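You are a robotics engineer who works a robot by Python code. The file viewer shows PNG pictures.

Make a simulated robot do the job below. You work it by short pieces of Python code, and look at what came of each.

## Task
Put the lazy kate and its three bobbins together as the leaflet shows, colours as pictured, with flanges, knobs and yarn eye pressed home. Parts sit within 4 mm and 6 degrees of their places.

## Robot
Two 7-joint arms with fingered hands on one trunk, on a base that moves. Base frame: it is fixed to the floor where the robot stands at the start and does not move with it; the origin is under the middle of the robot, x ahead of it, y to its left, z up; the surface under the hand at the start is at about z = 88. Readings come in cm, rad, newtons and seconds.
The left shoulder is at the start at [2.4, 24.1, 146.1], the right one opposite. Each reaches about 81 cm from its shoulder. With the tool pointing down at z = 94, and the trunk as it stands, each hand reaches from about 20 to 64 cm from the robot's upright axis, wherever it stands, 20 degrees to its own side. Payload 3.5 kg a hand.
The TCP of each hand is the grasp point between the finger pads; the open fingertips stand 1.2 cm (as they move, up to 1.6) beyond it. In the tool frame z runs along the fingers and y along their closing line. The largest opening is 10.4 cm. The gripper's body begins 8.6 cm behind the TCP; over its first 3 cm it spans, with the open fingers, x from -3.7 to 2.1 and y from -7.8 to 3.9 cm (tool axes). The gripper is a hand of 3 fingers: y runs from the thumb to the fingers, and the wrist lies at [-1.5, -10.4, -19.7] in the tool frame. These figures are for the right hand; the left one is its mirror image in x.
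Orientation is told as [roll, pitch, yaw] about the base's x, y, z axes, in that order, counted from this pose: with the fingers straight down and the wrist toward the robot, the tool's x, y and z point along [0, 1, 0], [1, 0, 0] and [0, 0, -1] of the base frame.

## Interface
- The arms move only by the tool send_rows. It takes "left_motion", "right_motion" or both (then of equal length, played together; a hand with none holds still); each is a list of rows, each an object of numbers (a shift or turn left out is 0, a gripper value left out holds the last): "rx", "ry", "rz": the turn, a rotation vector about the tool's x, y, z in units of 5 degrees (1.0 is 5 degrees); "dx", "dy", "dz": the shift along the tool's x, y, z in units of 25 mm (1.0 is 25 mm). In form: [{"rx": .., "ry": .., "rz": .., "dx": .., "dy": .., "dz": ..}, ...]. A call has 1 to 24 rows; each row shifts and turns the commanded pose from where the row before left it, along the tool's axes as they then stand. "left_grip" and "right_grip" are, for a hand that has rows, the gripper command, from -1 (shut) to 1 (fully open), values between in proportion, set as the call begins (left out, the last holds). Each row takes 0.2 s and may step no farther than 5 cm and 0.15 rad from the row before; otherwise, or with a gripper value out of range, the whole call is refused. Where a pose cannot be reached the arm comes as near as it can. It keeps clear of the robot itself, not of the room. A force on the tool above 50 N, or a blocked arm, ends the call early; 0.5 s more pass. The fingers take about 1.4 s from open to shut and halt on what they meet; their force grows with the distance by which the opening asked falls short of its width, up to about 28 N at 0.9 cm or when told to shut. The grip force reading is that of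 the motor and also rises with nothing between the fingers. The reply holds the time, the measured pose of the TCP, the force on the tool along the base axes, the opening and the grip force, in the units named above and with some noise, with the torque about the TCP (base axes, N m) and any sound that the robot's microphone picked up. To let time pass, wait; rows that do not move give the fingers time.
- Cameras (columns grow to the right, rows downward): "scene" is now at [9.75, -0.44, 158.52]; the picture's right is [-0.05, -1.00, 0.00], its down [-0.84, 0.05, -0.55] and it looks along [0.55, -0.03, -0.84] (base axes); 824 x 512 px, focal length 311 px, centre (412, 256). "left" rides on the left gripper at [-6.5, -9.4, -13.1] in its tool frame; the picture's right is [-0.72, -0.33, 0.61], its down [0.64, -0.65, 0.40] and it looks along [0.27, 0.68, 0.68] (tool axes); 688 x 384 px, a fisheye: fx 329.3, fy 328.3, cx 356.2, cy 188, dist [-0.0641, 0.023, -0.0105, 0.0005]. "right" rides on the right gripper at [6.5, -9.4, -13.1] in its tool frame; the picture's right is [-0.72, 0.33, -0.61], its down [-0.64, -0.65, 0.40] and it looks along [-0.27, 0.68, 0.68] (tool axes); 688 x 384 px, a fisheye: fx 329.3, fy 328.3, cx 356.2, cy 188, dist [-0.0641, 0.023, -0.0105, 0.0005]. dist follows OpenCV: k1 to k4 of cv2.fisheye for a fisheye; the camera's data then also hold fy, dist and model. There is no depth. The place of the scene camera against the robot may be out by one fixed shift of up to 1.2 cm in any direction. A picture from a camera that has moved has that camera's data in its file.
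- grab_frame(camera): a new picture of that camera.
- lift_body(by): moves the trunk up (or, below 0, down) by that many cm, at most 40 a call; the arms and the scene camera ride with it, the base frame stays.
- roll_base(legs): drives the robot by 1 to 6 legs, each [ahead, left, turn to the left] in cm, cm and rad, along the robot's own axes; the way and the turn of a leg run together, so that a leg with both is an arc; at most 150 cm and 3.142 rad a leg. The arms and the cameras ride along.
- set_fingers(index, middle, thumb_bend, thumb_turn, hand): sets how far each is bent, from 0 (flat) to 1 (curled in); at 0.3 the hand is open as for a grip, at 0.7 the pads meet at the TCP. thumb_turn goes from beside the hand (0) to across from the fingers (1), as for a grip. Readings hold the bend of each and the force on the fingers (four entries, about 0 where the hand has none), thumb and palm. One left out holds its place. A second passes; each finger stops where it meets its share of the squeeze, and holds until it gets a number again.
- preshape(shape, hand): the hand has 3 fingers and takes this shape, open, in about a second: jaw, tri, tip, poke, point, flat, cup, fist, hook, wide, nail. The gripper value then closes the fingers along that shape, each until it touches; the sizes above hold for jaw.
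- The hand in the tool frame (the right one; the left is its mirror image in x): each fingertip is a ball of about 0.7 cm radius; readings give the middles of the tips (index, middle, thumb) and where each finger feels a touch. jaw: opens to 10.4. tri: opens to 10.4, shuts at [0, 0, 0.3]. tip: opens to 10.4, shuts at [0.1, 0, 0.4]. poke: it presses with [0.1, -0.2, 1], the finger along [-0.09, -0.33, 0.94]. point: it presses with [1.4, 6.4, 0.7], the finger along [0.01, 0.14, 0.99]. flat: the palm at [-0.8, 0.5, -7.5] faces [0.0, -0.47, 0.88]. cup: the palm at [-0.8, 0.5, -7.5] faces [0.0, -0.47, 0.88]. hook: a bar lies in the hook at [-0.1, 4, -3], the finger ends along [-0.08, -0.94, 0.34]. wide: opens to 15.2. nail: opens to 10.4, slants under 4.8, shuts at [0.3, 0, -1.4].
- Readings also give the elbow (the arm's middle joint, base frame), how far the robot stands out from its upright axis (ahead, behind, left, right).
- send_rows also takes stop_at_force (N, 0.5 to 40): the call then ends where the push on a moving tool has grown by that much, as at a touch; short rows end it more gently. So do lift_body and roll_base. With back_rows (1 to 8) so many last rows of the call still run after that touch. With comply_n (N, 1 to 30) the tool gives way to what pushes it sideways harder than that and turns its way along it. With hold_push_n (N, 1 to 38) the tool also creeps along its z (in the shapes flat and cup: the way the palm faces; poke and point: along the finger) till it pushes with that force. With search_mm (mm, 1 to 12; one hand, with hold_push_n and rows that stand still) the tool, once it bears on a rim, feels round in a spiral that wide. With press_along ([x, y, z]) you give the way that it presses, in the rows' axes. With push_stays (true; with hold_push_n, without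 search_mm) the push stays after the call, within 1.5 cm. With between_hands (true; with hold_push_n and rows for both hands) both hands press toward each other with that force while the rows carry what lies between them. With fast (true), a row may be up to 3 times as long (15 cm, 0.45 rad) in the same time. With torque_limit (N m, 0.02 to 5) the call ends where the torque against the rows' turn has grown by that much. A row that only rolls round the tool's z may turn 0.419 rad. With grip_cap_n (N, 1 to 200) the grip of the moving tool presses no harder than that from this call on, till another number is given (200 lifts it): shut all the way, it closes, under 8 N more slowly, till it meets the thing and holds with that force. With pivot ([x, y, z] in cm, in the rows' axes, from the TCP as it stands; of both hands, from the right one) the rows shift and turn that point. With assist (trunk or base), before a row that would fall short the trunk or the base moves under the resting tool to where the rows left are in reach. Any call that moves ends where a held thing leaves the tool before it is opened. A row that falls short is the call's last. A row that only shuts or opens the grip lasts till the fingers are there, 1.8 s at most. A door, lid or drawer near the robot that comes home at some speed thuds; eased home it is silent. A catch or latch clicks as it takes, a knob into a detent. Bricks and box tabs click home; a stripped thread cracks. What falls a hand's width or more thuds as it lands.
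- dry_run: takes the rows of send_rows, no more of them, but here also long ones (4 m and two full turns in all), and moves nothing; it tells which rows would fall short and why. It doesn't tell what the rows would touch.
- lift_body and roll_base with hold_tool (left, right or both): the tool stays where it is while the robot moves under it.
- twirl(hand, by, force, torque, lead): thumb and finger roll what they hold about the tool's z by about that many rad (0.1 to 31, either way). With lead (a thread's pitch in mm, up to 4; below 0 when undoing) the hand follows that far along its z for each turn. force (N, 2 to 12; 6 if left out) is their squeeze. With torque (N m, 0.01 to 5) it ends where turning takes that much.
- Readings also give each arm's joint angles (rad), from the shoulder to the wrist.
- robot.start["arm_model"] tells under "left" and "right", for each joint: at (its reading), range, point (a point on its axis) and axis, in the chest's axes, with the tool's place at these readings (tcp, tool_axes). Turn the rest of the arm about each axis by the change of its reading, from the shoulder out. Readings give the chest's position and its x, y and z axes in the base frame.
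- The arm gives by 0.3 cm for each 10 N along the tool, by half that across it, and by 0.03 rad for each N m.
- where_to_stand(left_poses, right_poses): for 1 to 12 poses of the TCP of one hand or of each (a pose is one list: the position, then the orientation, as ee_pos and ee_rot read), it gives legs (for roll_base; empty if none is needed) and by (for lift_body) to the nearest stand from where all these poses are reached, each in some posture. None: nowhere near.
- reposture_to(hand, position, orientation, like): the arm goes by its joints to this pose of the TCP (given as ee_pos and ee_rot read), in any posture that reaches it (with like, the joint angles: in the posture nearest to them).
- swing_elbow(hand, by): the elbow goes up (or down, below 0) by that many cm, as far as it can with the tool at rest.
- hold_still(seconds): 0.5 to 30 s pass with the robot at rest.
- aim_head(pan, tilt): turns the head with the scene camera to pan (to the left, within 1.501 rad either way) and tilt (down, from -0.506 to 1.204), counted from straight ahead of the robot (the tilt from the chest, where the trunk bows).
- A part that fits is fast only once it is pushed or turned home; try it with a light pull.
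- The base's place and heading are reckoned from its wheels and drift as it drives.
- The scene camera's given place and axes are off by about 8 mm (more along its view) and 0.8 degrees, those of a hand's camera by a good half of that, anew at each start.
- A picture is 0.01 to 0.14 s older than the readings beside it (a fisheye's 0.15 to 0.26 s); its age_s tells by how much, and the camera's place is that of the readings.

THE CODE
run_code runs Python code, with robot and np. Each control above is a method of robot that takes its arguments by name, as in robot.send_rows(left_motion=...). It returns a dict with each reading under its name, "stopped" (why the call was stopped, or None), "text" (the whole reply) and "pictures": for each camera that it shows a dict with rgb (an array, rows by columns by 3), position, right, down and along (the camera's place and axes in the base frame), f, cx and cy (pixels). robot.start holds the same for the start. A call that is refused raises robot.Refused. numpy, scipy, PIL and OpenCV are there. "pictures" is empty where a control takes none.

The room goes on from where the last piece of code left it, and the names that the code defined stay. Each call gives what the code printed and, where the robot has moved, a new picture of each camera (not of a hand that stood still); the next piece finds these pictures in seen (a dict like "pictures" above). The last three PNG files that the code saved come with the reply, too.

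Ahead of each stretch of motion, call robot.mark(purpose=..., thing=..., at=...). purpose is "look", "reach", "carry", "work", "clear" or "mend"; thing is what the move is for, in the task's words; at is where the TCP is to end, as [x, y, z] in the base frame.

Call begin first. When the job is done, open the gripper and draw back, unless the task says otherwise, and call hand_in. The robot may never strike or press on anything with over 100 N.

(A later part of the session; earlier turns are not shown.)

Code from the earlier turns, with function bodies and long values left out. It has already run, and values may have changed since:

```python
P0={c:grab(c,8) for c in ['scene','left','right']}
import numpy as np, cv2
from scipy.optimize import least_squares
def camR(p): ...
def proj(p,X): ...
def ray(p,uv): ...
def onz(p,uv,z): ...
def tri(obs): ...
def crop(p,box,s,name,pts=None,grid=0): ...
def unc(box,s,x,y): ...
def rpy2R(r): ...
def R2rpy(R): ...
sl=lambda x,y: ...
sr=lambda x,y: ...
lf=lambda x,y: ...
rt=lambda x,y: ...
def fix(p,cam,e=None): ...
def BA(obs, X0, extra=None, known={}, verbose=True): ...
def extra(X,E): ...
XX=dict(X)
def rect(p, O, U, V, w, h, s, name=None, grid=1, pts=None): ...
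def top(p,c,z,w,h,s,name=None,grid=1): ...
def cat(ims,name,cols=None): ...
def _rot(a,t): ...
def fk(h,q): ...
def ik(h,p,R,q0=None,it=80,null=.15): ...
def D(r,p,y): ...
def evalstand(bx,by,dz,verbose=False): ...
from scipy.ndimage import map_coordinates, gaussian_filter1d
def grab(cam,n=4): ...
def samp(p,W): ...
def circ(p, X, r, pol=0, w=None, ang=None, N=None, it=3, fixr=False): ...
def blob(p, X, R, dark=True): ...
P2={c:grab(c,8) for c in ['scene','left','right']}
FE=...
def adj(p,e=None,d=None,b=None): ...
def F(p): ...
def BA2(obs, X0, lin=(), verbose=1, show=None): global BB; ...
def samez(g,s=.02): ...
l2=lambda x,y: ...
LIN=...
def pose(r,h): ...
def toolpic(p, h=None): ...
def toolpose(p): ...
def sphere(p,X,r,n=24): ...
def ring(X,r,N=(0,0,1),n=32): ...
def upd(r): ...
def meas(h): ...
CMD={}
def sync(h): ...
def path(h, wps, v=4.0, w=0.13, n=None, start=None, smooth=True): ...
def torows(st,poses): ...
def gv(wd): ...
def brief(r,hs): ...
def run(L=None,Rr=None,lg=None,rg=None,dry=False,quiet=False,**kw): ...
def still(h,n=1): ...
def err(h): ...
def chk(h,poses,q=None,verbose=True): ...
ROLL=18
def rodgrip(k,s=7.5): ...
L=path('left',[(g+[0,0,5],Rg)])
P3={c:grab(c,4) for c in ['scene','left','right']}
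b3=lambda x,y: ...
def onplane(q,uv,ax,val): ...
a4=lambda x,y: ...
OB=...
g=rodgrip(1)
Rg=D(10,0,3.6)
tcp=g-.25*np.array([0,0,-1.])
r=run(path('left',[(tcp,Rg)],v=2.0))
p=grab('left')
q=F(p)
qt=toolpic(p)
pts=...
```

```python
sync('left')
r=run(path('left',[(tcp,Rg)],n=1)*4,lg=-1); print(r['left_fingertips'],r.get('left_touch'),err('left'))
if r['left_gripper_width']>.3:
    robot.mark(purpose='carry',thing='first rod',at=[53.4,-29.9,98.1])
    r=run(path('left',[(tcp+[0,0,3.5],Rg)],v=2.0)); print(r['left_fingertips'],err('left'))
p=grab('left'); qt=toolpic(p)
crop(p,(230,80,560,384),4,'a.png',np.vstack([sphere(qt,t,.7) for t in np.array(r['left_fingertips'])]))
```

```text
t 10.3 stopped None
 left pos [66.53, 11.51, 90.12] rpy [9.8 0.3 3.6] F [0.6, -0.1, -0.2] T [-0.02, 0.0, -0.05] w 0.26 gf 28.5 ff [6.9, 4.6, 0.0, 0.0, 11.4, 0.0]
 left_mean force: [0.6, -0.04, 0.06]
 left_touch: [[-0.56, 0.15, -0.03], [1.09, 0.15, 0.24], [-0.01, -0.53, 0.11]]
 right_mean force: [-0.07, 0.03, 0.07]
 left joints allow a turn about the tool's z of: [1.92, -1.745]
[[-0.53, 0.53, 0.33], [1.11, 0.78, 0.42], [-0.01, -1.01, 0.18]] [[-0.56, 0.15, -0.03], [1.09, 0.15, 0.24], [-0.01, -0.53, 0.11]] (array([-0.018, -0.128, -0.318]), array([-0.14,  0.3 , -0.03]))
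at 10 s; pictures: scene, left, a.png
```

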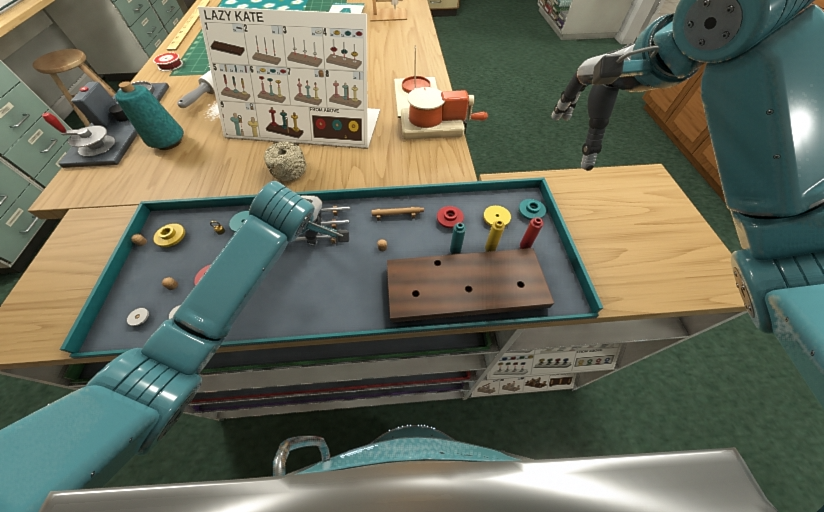

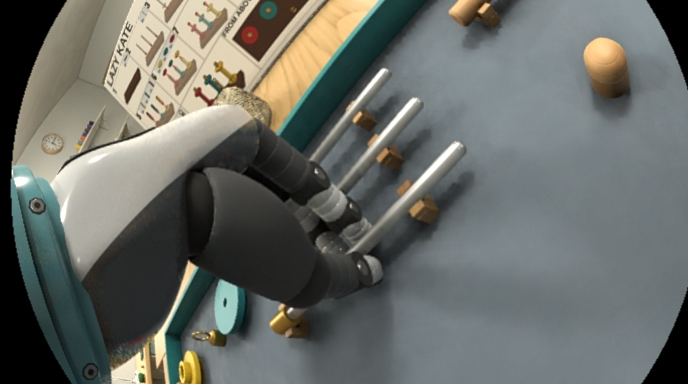

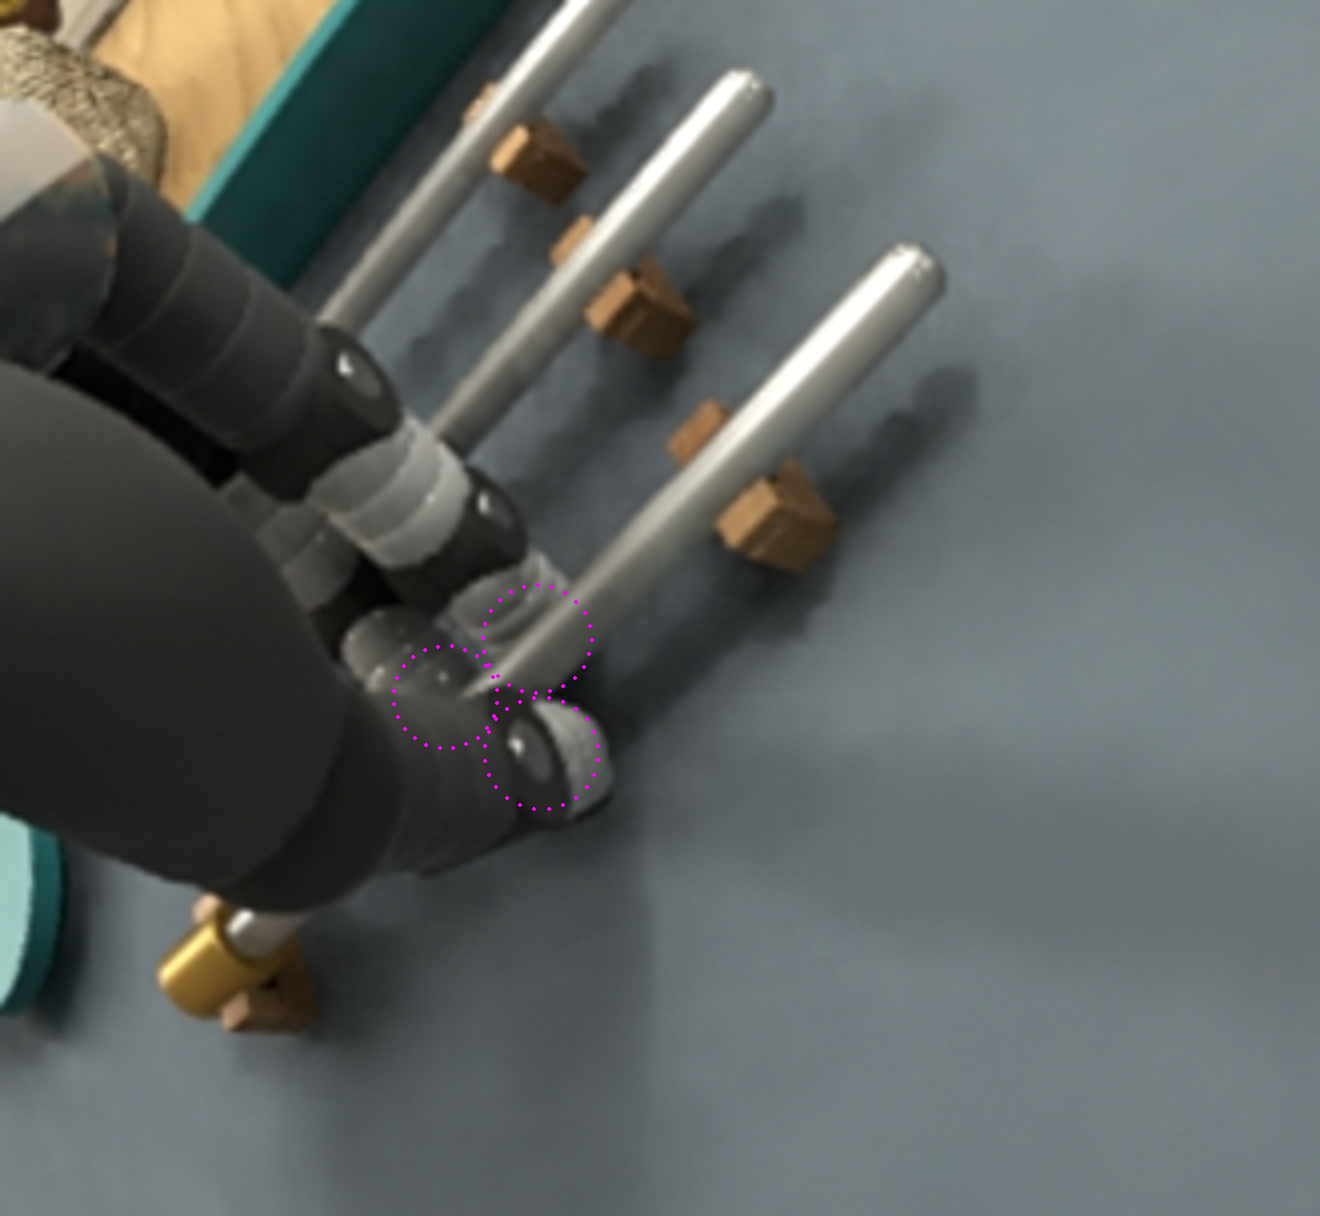

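```python
sync('left'); p0,Q0=CMD['left']
u=(XX['rod1br']-XX['rod1tip']); u/=np.linalg.norm(u)
footT=Q0.T@(XX['rod1br']+u*1.0-p0); uT=Q0.T@u; print(footT,uT)
def align(R,aT,aW):
    # smallest turn of R that brings the tool direction aT onto the base direction aW
    a=R@aT; c=np.cross(a,aW); s=np.linalg.norm(c)
    return R if s<1e-9 else _rot(c/s,np.arctan2(s,a@aW))@R
DN=np.array([0,0,-1.]); UP=-DN
Ri=align(D(-80,0,-3),uT,DN); pi_=XX['hR']+[0,0,1.2]-Ri@footT; print(pi_,np.degrees(R2rpy(Ri)))
L=path('left',[(p0+[0,0,2],Q0),(p0+[-1,-1.5,6],D(4,0,3)),([56,-8,104],D(-55,0,0)),(pi_+[0,5,2],Ri),(pi_,Ri)],v=3.6)
L+=[L[-1]]*2
run(L,dry=True); chk('left',L[::3])
```

```text
[8.511 0.018 1.414] [ 0.985 -0.001  0.172]
[ 53.363 -29.935 101.384] [-80.115  -0.052  -3.   ]
dry 19 every row is in reach
left fingertips at the last pose, as now bent (base frame): [[53.7, -30.4, 101.8], [53.9, -30.2, 100.1], [52.2, -30.1, 101.2]]
[66.5 11.4 92.1] [10.  0.  4.] err 0.00 mg 0.55 [ 0.61  0.34 -0.64  1.65  0.09 -1.46  0.58] elbow [ 33.  24. 105.]
[63.5  6.9 99. ] [-9.  0.  2.] err 0.00 mg 0.52 [ 0.65  0.48 -0.63  1.92  0.43 -1.49  0.8 ] elbow [ 33.  28. 107.]
[ 59.5   0.4 102.6] [-31.   0.   1.] err 0.00 mg 0.42 [ 0.57  0.55 -0.62  2.1   0.63 -1.29  1.05] elbow [ 31.  30. 107.]
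[ 56.1  -7.5 104. ] [-54.   0.   0.] err 0.00 mg 0.37 [ 0.39  0.47 -0.62  2.14  0.62 -0.98  1.17] elbow [ 27.  27. 104.]
[ 54.  -17.8 103.8] [-70.   0.  -2.] err 0.00 mg 0.52 [ 0.31  0.26 -0.76  1.99  0.51 -0.69  1.23] elbow [ 26.  21. 101.]
[ 53.4 -28.5 102.1] [-80.  -0.  -3.] err 0.00 mg 0.42 [ 0.34  0.02 -0.92  1.65  0.39 -0.37  1.3 ] elbow [ 26.  13. 100.]
[ 53.4 -29.9 101.4] [-80.  -0.  -3.] err 0.00 mg 0.39 [ 0.36 -0.01 -0.95  1.59  0.33 -0.33  1.37] elbow [ 27.  12. 101.]
at 10 s; pictures: scene
```

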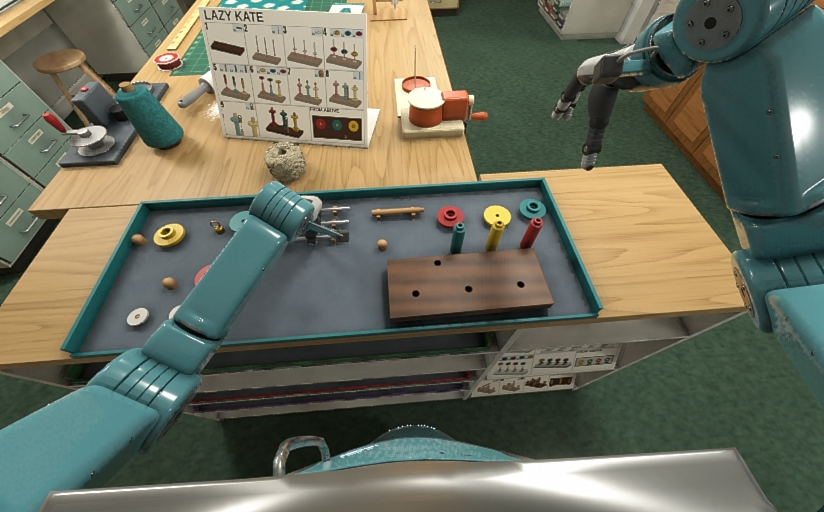

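```python
robot.mark(purpose='carry',thing='first rod',at=[53.4,-29.9,98.1])
r=run(L); print(r['left_fingertips'],r.get('left_touch'),err('left'))
P4={c:grab(c,4) for c in ['scene','left','right']}
def cylpts(q,A,B,r,n=12):
    u=(B-A)/np.linalg.norm(B-A); out=[]
    for t in np.linspace(0,1,n):
        c=A+(B-A)*t; d=c-q['position']; s=np.cross(u,d); s/=np.linalg.norm(s); out+=[c+r*s,c-r*s]
    return proj(q,np.array(out))
def around(q,X,w,s,pts=None,h=None):
    u,v=np.round(proj(q,X)).astype(int); h=h or w
    return crop(q,(u-w,v-h,u+w,v+h),s,None,pts)
def showrod(PP,foot,u,hole,name='a.png'):
    ims=[]
    for c,p in PP.items():
        q=F(p); pts=np.vstack([cylpts(q,foot,foot-2*u,.66,5),cylpts(q,foot-2*u,foot-15.8*u,.35,20),proj(q,ring(foot,.66,u,16)),proj(q,ring(hole,.71,n=20))])
        w={'scene':18,'left':45,'right':30}[c]; ims.append(around(q,foot,w,240/w,pts))
    for c,p in PP.items():
        q=F(p); pts=np.vstack([cylpts(q,foot-2*u,foot-15.8*u,.35,20)])
        w={'scene':18,'left':45,'right':30}[c]; ims.append(around(q,foot-14.8*u,w,240/w,pts))
    cat(ims,name,len(PP))
pt,Rt=toolpose(P4['left']); showrod(P4,pt+Rt@footT,Rt@uT,XX['hR'])
```

```text
t 12.0 stopped stopped in row 7 (left hand): the held thing left the tool; the commanded pose is now the measured one
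 left pos [62.03, 5.05, 100.5] rpy [-16.6  -0.1   2.1] F [0.3, 1.1, -0.1] T [-0.01, 0.02, 0.0] w 0.0 gf 18.1 ff [0.0, 0.0, 0.1, 0.1, 0.1, 0.0]
 left joints allow a turn about the tool's z of: [3.665, -0.873]
 stopped in row 7 (left hand): the held thing left the tool; the commanded pose is now the measured one
[[-0.19, 0.49, 0.43], [1.07, 0.13, 0.28], [0.22, -0.17, 0.02]] None (array([0., 0., 0.]), array([0., 0., 0.]))
at 12 s; pictures: scene, left, a.png
```

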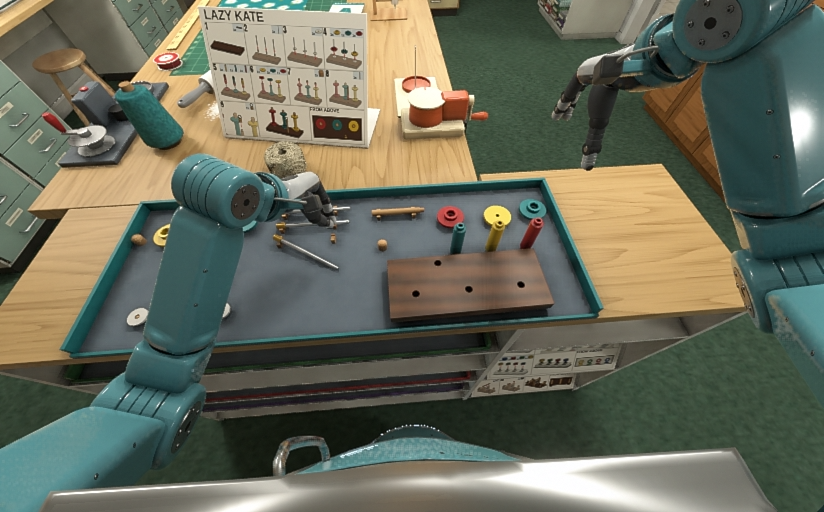

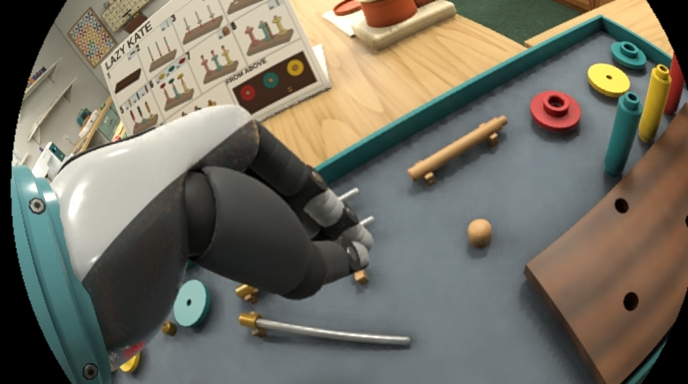

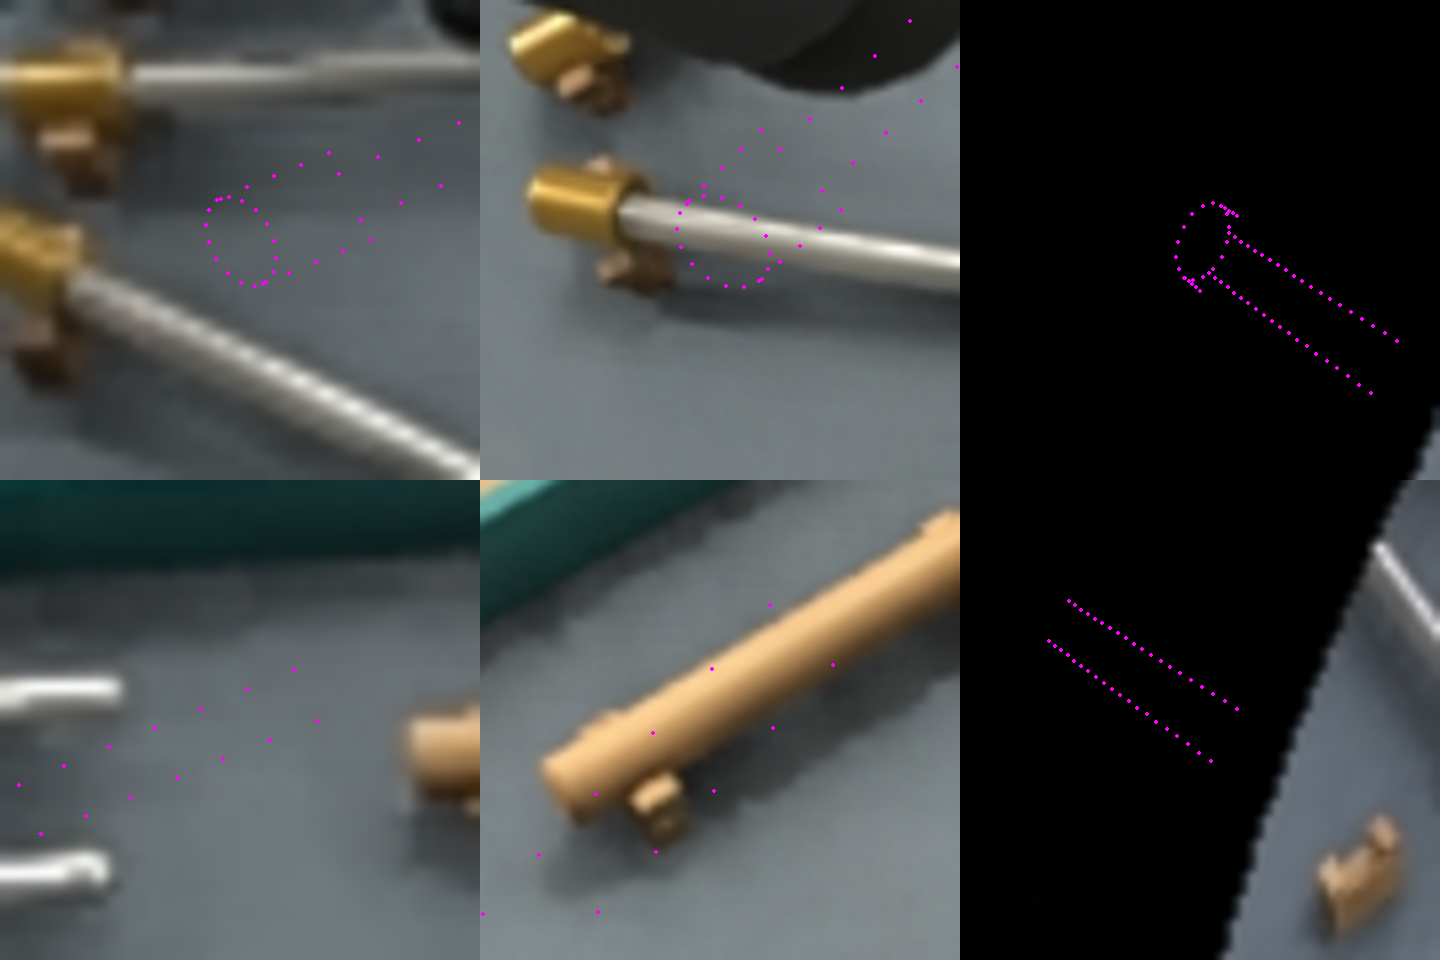

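```python
lib9=r'''
def imsamp(p,uv):
    a=p['rgb'].astype(np.float32)
    if '_c' not in p:
        from scipy.ndimage import spline_filter
        p['_c']=[spline_filter(a[...,k],3) for k in range(3)]
    return np.stack([map_coordinates(c,[uv[...,1],uv[...,0]],order=3,mode='nearest',prefilter=False) for c in p['_c']],-1)
def cyl_edges(q,A,u,r,ts,sides=(1,-1)):
    P=[];Nn=[]
    for t in ts:
        c=A+u*t; d=c-q['position']; d=d-u*(d@u); L=np.linalg.norm(d); d/=L; s=np.cross(u,d); k=r/L
        for sg in sides:
            n=sg*s*np.sqrt(1-k*k)-d*k; P.append(c+r*n); Nn.append(u)
    return np.array(P),np.array(Nn)
def ring_edges(q,C,u,r,angs):
    # angle 0 faces the camera
    d=q['position']-C; d=d-u*(d@u); d/=np.linalg.norm(d); s=np.cross(u,d); a=np.radians(np.array(angs,float))[:,None]
    return C+r*(np.cos(a)*d+np.sin(a)*s),-np.sin(a)*d+np.cos(a)*s
def efit(model,x0,sig,ws=(5,3,2,1.5),name=None,views=None,fs=.5,show=True):
    # model(x) -> list of (pic, points, tangents)
    x=np.array(x0,float); x0=x.copy(); sig=np.array(sig,float)
    for w in ws:
        T=[]
        for q,P,Tn in model(x):
            uv=proj(q,P); t=proj(q,P+.01*Tn)-uv; t/=np.linalg.norm(t,axis=1)[:,None]; n=np.stack([-t[:,1],t[:,0]],1)
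            ww=w if q.get('model') else max(w*.45,1.0); s=np.arange(-ww-1,ww+1.01,.125)
            v=np.mean([imsamp(q,uv[:,None]+s[None,:,None]*n[:,None]+k*t[:,None]) for k in (-1,0,1)],0)
            g=np.linalg.norm(gaussian_filter1d(v,3,axis=1,order=1,mode='nearest'),axis=2)[:,8:-8]*8; s=s[8:-8]
            lm=np.zeros_like(g,bool); lm[:,1:-1]=(g[:,1:-1]>=g[:,:-2])&(g[:,1:-1]>g[:,2:])
            sc=np.sqrt(g)*lm*np.exp(-.5*(s/ww)**2); j=sc.argmax(1); ok=(sc.max(1)>0)&(g[np.arange(len(j)),j]>4)
            H,W=q['rgb'].shape[:2]; ok&=(uv[:,0]>3)&(uv[:,1]>3)&(uv[:,0]<W-4)&(uv[:,1]<H-4)
            T.append((uv+s[j][:,None]*n,n,ok))
        def res(x):
            return np.concatenate([(((proj(q,P)-e)*n).sum(1))[ok] for (q,P,_),(e,n,ok) in zip(model(x),T)]+[(x-x0)/sig*fs])
        s=least_squares(res,x,loss='cauchy',f_scale=max(fs,w/4),x_scale=sig); x=s.x
    sd=np.sqrt(np.diag(np.linalg.pinv(s.jac.T@s.jac)))*fs
    if show: print('fit',np.round(x,3),'sd',np.round(sd,3),'med px %.2f n %d'%(np.median(np.abs(s.fun)),len(s.fun)))
    if name:
        G={}
        for (q,P,_),(e,n,ok) in zip(model(x),T): G.setdefault(id(q['rgb']),[q,[],[]]); G[id(q['rgb'])][1].append(proj(q,P)); G[id(q['rgb'])][2].append(e[ok])
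        ims=[]
        for q,U,E_ in G.values():
            U=np.vstack(U); c=((U.max(0)+U.min(0))/2).astype(int); w=int((U.max(0)-U.min(0)).max()/2+10); box=(c[0]-w,c[1]-w,c[0]+w,c[1]+w); sc=(330 if len(G)<3 else 240)/w
            im=crop(q,box,sc,None,U); ims.append(im)
        cat(ims,name,min(3,len(ims)))
    return x
def unit(v): v=np.array(v,float); return v/np.linalg.norm(v)
'''
open('lib9.py','w').write(lib9); exec(lib9)
crop(P4['scene'],(265,225,350,280),10,'a.png',grid=5); crop(P4['left'],(225,290,425,365),6,'b.png',grid=10)
for c in ['scene','left']: print(c,P4[c]['position'])
```

```text
scene [ 25.7   -9.39 141.59]
left [ 52.77   2.24 114.93]
at 12 s; pictures: a.png, b.png
```

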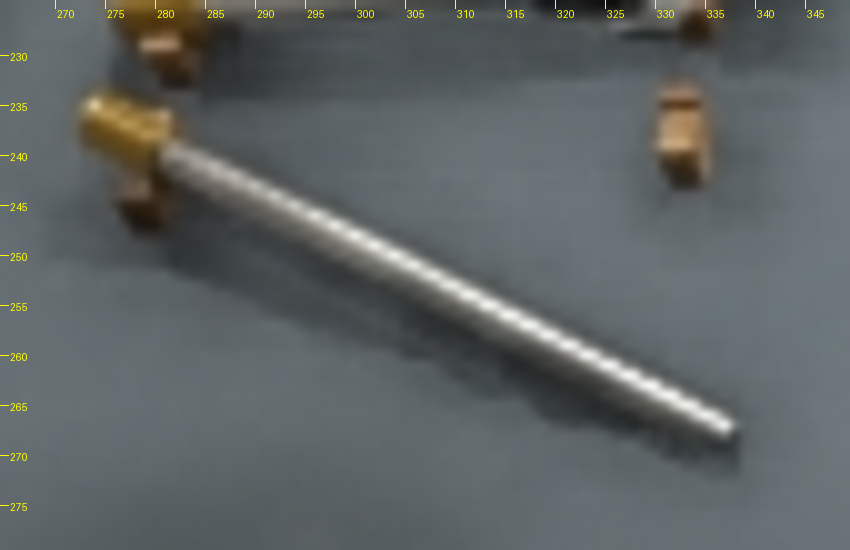

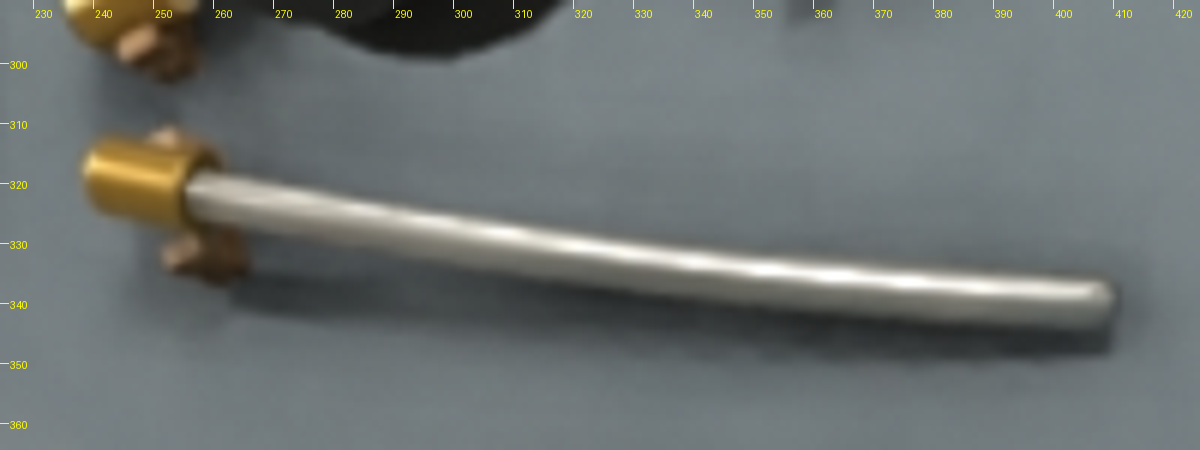

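```python
def addobs(p,names,sig=.3,show=True):
    q=F(p); out=[]
    for n in names:
        rr,pol=FE[n]; uv=proj(q,XX[n]); H,W=q['rgb'].shape[:2]
        if not(15<uv[0]<W-12 and 8<uv[1]<H-8): print('out',n); continue
        o=circ(q,XX[n],rr,pol,w=.3 if rr<1.5 else .5)
        if o is None or abs(o[1]-rr)>.12 or o[2]>.05: print('bad',n,o); continue
        if show: print(p['cam'],n,np.round(o[0]-XX[n],2)[:2],round(o[1],2),round(o[2],3),o[3])
        out.append((n,p,proj(q,o[0]),sig))
    return out
FE.update({k:(.95,1) for k in ['botR','botT','botY']}); FE.update({k:(1.73,-1) for k in ['w1','w2','w3']}); FE.update({k:(.41,1) for k in ['topT','topR','topY','coreT','coreY','coreR']})
OB+=addobs(P4['left'],['hL','hP','botR','botT','topY','topT','coreT','coreY'])
OB+=addobs(P4['scene'],['hL','hP','hM','hR','botR','botT','topY','coreT','coreY','coreR','w1'],.25)
BA2(OB,XX,LIN,1,show=['rod2tip','rod2br','hR','hL'])
qs,ql=F(P4['scene']),F(P4['left'])
A,e1=tri([(qs,[273.2,236.3]),(ql,[240.5,318.5])]); B,e2=tri([(qs,[338,268]),(ql,[409.5,340.3])]); print(A,e1,B,e2,np.linalg.norm(A-B))
def rodmodel(qq):
    def m(x):
        A=x[:3]; u=unit(x[3:6]-A); Lr=np.linalg.norm(x[3:6]-A); out=[]
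        for q in qq:
            out.append((q,*cyl_edges(q,A,u,x[6],np.linspace(3,Lr-.6,24))))
            out.append((q,*cyl_edges(q,A,u,x[7],np.linspace(.3,1.3,4))))
            out.append((q,*ring_edges(q,A,u,x[7]-.03,[-30,-15,0,15,30])))
            out.append((q,*ring_edges(q,A+u*x[8],u,x[7]-.03,[-30,-15,0,15,30])))
            out.append((q,*ring_edges(q,x[3:6],u,.25,[150,180,210])))
        return out
    return m
x=efit(rodmodel([qs,ql]),np.r_[A,B,.35,.65,2.0],[.3]*6+[.05,.05,.2],ws=(3,2,1.5),name='a.png')
print(np.linalg.norm(x[:3]-x[3:6]))
```

```text
left hL [0.35 0.31] 0.71 0.006 48
left hP [0.29 0.37] 0.7 0.006 48
left botR [0.1  0.53] 0.9 0.027 48
bad botT (array([ 73.587, -37.471,  91.152]), np.float64(0.9869470258123262), 0.05687600229030554, 32)
bad topY (array([ 72.027, -28.503,  90.239]), np.float64(0.6804261875838618), 0.04416511828557068, 46)
left topT [0.17 0.21] 0.4 0.011 48
left coreT [-0.03  0.16] 0.34 0.032 47
bad coreY (array([ 63.013, -26.082,  98.088]), np.float64(0.17583695029095456), 0.016163110248057264, 47)
scene hL [ 0.   -0.01] 0.68 0.013 48
scene hP [ 0.02 -0.01] 0.68 0.012 48
scene hM [-0.   -0.02] 0.68 0.012 48
scene hR [ 0.   -0.01] 0.69 0.013 48
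scene botR [ 0.01 -0.03] 0.95 0.029 48
scene botT [-0.01  0.02] 0.92 0.018 48
scene topY [0.   0.02] 0.39 0.023 48
scene coreT [ 0.01 -0.04] 0.39 0.023 48
scene coreY [-0.01 -0.04] 0.38 0.018 48
scene coreR [-0.03 -0.  ] 0.38 0.017 48
scene w1 [ 0.03 -0.01] 1.74 0.019 48
scene [ 0.216 -0.99  -1.223] [ 0.486 -0.506  0.151] sd [0.18 0.23 0.22] [0.14 0.12 0.09]
left [0.453 0.078 0.788] [-0.568  0.507 -0.409] sd [0.16 0.18 0.2 ] [0.11 0.11 0.08]
right [-0.05   0.028 -0.316] [ 0.24   0.102 -0.22 ] sd [0.18 0.19 0.21] [0.14 0.15 0.12]
base [0.088 0.13  0.003] pic noise [0.3 0.1 0.5 0.2 0.5 0.1 0.4 0.5 0.4 0.7 0.2]
hL [ 52.04 -10.1   91.33] sd [0.23 0.15 0.16] px 0.2
hR [ 53.61 -29.89  91.33] sd [0.24 0.17 0.16] px 0.1
rod2tip [71.    4.45 89.97] sd [0.25 0.16 0.17] px 0.4
rod2br [69.95 19.23 89.97] sd [0.26 0.18 0.17] px 0.5
[66.767 20.23  90.15 ] [[-0.1, -0.2], [0.4, 0.2]] [59.295  5.732 88.819] [[-0.4, 0.1], [0.8, -0.6]] 16.364987534859086
fit [66.646 19.919 90.249 59.173  5.834 89.113  0.335  0.665  1.907] sd [0.078 0.094 0.132 0.047 0.037 0.144 0.009 0.018 0.05 ] med px 0.15 n 139
15.985168819009719
at 12 s; pictures: a.png
```

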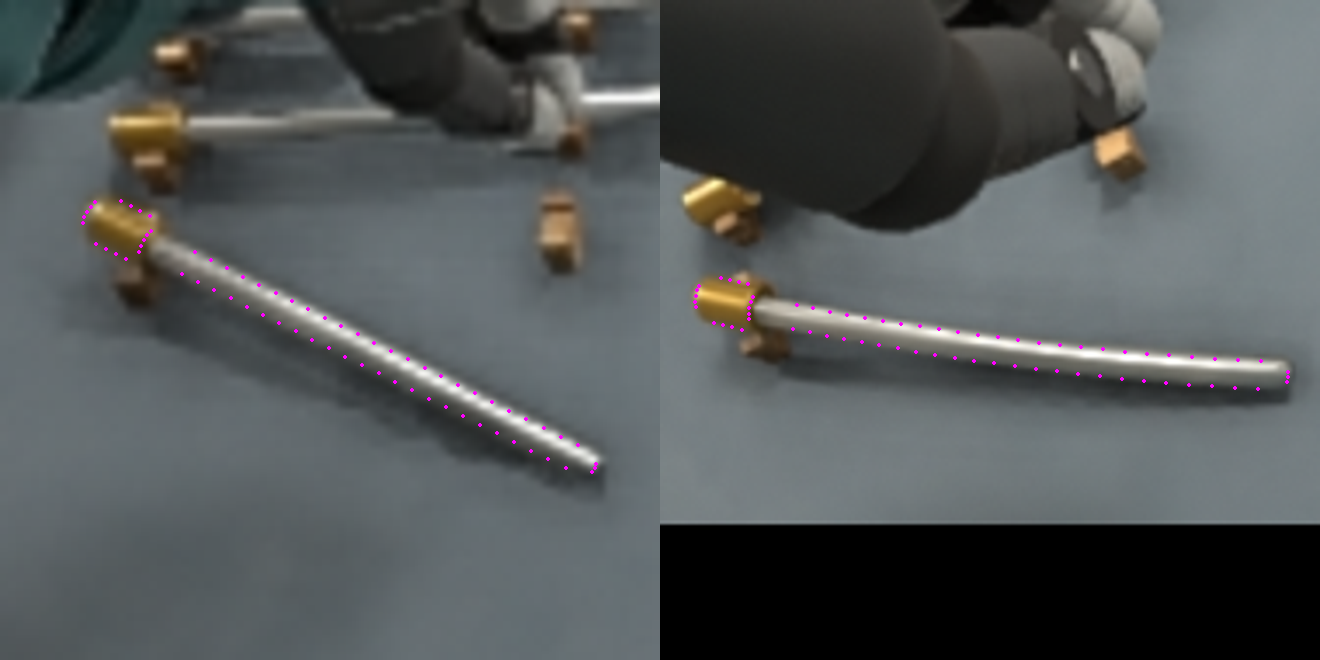

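```python
views=[F(P3['left']),F(P4['left']),F(P0['right']),F(P2['right']),F(P2['scene']),F(p) if False else F(P0['left'])]
cat([around(q,XX['knob1'],w,240/w) for q,w in zip(views,[36,24,16,16,10,12])],'b.png',3)
def knobmodel(qq):
    def m(x):
        out=[]
        for q in qq:
            C=x[:3]; out.append((q,*cyl_edges(q,C,UP,x[3],np.linspace(.3,1.3,5))))
            out.append((q,*ring_edges(q,C,UP,x[3]-.03,np.linspace(-60,60,9))))
        return out
    return m
xk=efit(knobmodel(views[:5]),np.r_[XX['knob1'][:2],88.3,.95],[.2,.2,.5,.1],ws=(6,4,2,1.5),name='a.png')
```

```text
fit [64.612 -3.204 88.454  0.972] sd [0.016 0.011 0.045 0.011] med px 0.14 n 97
at 12 s; pictures: b.png, a.png
```

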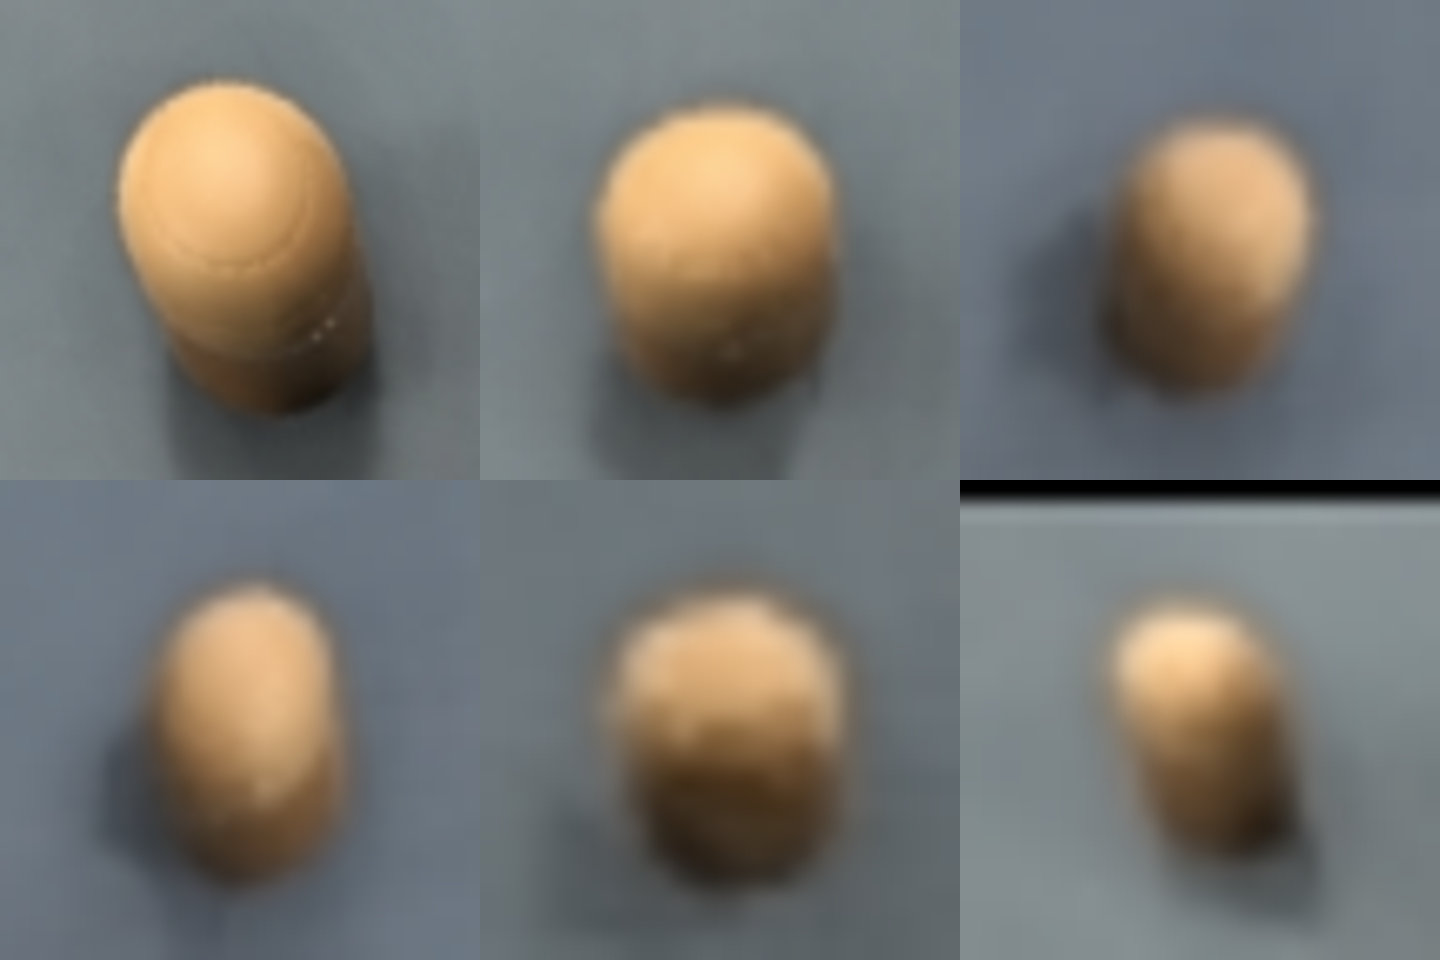

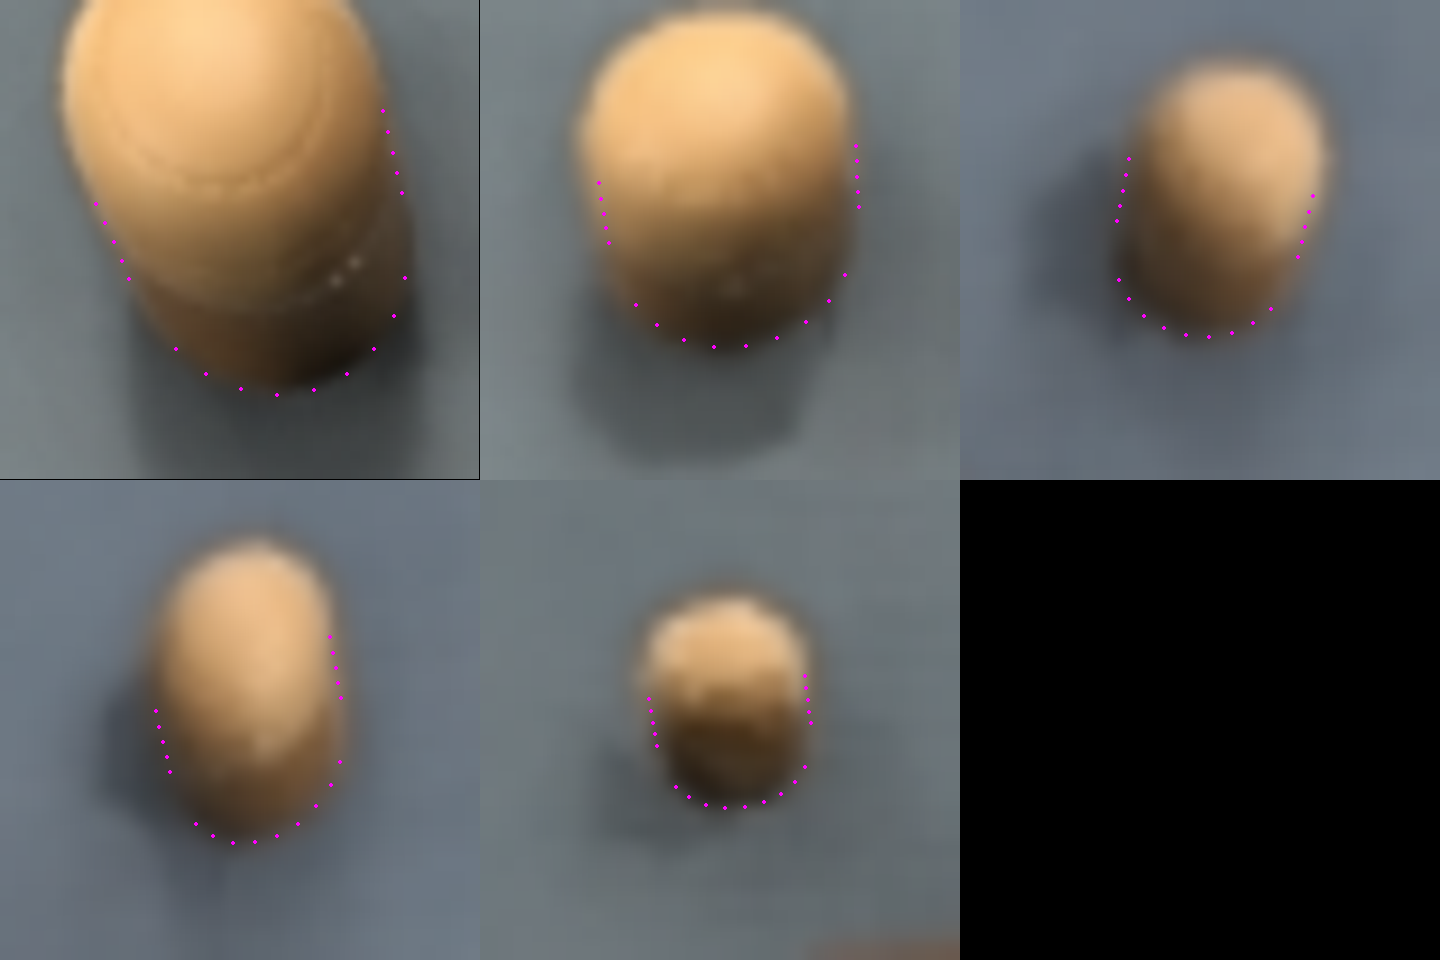

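```python
ZF=88.38
x=efit(rodmodel([qs,ql]),np.r_[66.7,20,90.2,59.3,5.8,ZF+.34,.34,.665,2.0],[.3,.3,.2,.3,.3,.01,.01,.01,.02],ws=(3,2,1.5))
A,B=x[:3],x[3:6]; print(np.linalg.norm(A-B))
def rodpose(A,B,s=6.3,roll=3,pitch=0,zoff=.3):
    u=unit(A-B); yv=unit(np.cross(u,UP)); zv=np.cross(u,yv); R=np.array([u,yv,zv]).T
    R=_rot(u,np.radians(pitch))@R; R=_rot(R[:,1],np.radians(roll))@R
    return A-u*s-R@np.array([.15,-.1,zoff]),R
tcp,Rg=rodpose(A,B); print(tcp,np.degrees(R2rpy(Rg)),Rg.T@unit(A-B))
robot.mark(purpose='mend',thing='first rod',at=list(tcp))
L=path('left',[(tcp+[0,0,2.5],Rg)]); L+=[L[-1]]*2
r=run(L,lg=gv(2.2)); print(r['left_fingertips'],err('left'))
P5={c:grab(c,4) for c in ['scene','left']}
q5=F(P5['left'])
pts=np.vstack([cylpts(q5,A,B,.34,30),cylpts(q5,A,A+2*unit(B-A),.665,5)]+[sphere(toolpic(P5['left']),t,.7) for t in np.array(r['left_fingertips'])])
crop(P5['left'],(230,80,560,384),4,'a.png',pts)
```

```text
fit [66.488 19.72  90.503 59.282  5.887 88.721  0.337  0.666  2.012] sd [0.072 0.085 0.129 0.026 0.039 0.01  0.007 0.009 0.029] med px 0.25 n 138
15.698394505911764
[63.593 13.947 90.059] [  9.516   0.    -27.516] [ 0.999 -0.     0.052]
t 13.9 stopped None
 left pos [63.68, 14.0, 92.57] rpy [  9.7  -0.4 -27.5] F [0.1, -0.1, -0.2] T [0.01, 0.01, 0.0] w 2.21 gf 0.1 ff [0.1, 0.0, 0.0, 0.0, 0.0, 0.0]
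 left_mean force: [0.13, -0.16, -0.21]
 right_mean force: [0.0, -0.02, -0.02]
 left joints allow a turn about the tool's z of: [2.967, -3.316]
[[-0.61, 1.84, 0.44], [1.04, 1.74, 0.41], [-0.03, -1.84, 0.3]] (array([-0.006, -0.084, -0.034]), array([-0.04, -0.41, -0.1 ]))
at 14 s; pictures: scene, left, a.png
```

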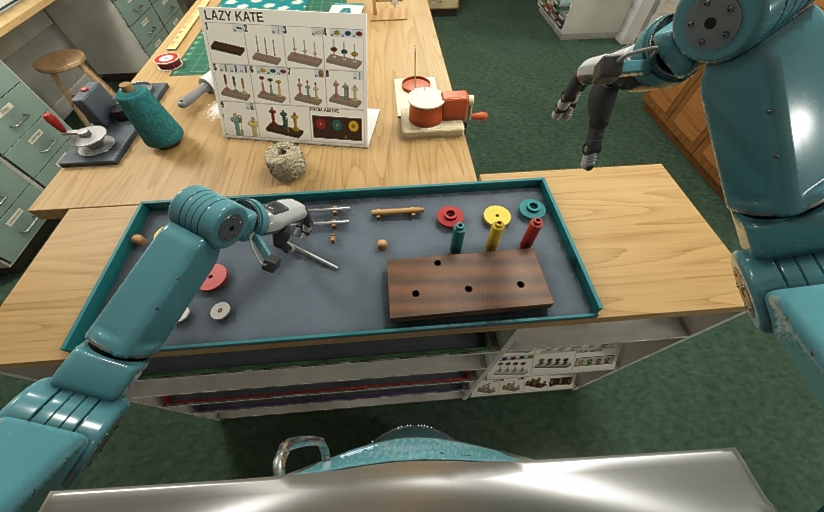

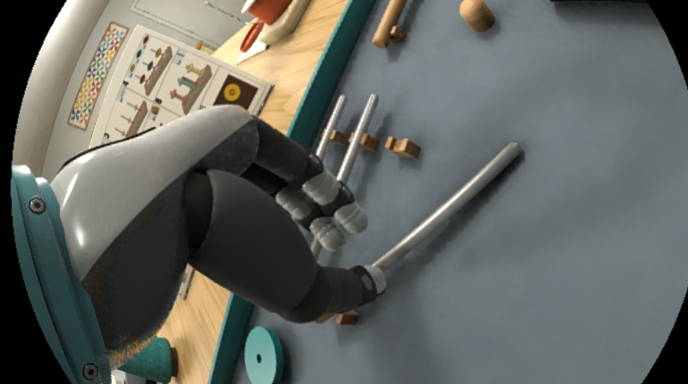

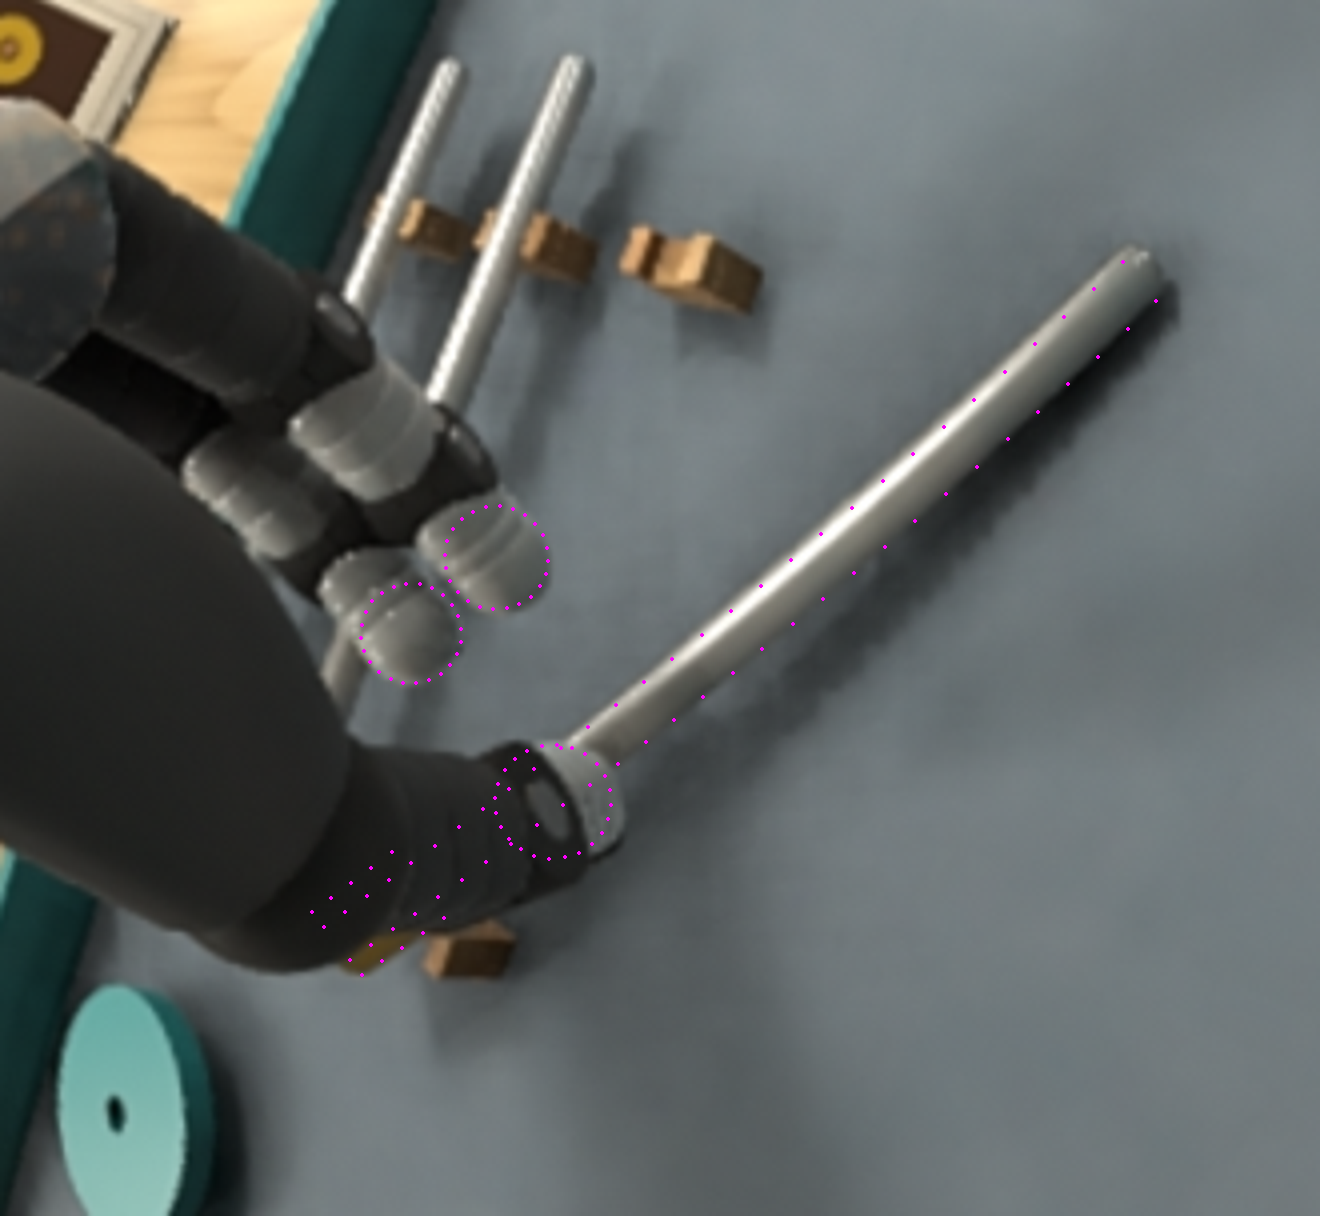

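```python
OB+=addobs(P5['left'],['topT']); BA2(OB,XX,LIN,1,show=['rod2tip','hR'])
qs,ql,q5=F(P4['scene']),F(P4['left']),F(P5['left'])
def m5(x):
    A=x[:3]; u=unit(x[3:6]-A); Lr=np.linalg.norm(x[3:6]-A)
    return rodmodel([qs,ql])(x)+[(q5,*cyl_edges(q5,A,u,x[6],np.linspace(7.5,Lr-.6,24))),(q5,*ring_edges(q5,x[3:6],u,.25,[150,180,210]))]
x=efit(m5,np.r_[66.6,19.9,90.3,59.3,5.8,ZF+.34,.34,.665,2.0],[.3,.3,.3,.3,.3,.1,.01,.01,.02],ws=(3,2,1.5),name='a.png')
A,B=x[:3],x[3:6]; print(np.linalg.norm(A-B))
tcp,Rg=rodpose(A,B); print(tcp,np.degrees(R2rpy(Rg)))
```

```text
left topT [-0.16 -0.21] 0.41 0.012 48
scene [ 0.205 -0.88  -1.301] [ 0.464 -0.512  0.141] sd [0.17 0.2  0.2 ] [0.13 0.12 0.09]
left [0.468 0.198 0.705] [-0.6    0.519 -0.404] sd [0.13 0.15 0.17] [0.11 0.11 0.08]
right [-0.102  0.102 -0.395] [ 0.23   0.072 -0.231] sd [0.17 0.15 0.2 ] [0.14 0.15 0.12]
base [0.076 0.125 0.003] pic noise [0.2 0.1 0.5 0.2 0.5 0.1 0.4 0.5 0.3 0.7 0.2 0.3]
hR [ 53.46 -29.88  91.3 ] sd [0.18 0.15 0.15] px 0.1
rod2tip [70.86  4.48 89.94] sd [0.2  0.13 0.16] px 0.4
fit [66.427 19.868 90.328 59.095  5.904 88.904  0.351  0.665  2.093] sd [0.047 0.052 0.069 0.029 0.024 0.052 0.005 0.009 0.051] med px 0.16 n 184
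15.836205336040733
[63.51  14.097 90.037] [  8.158   0.    -27.702]
at 14 s; pictures: a.png
```

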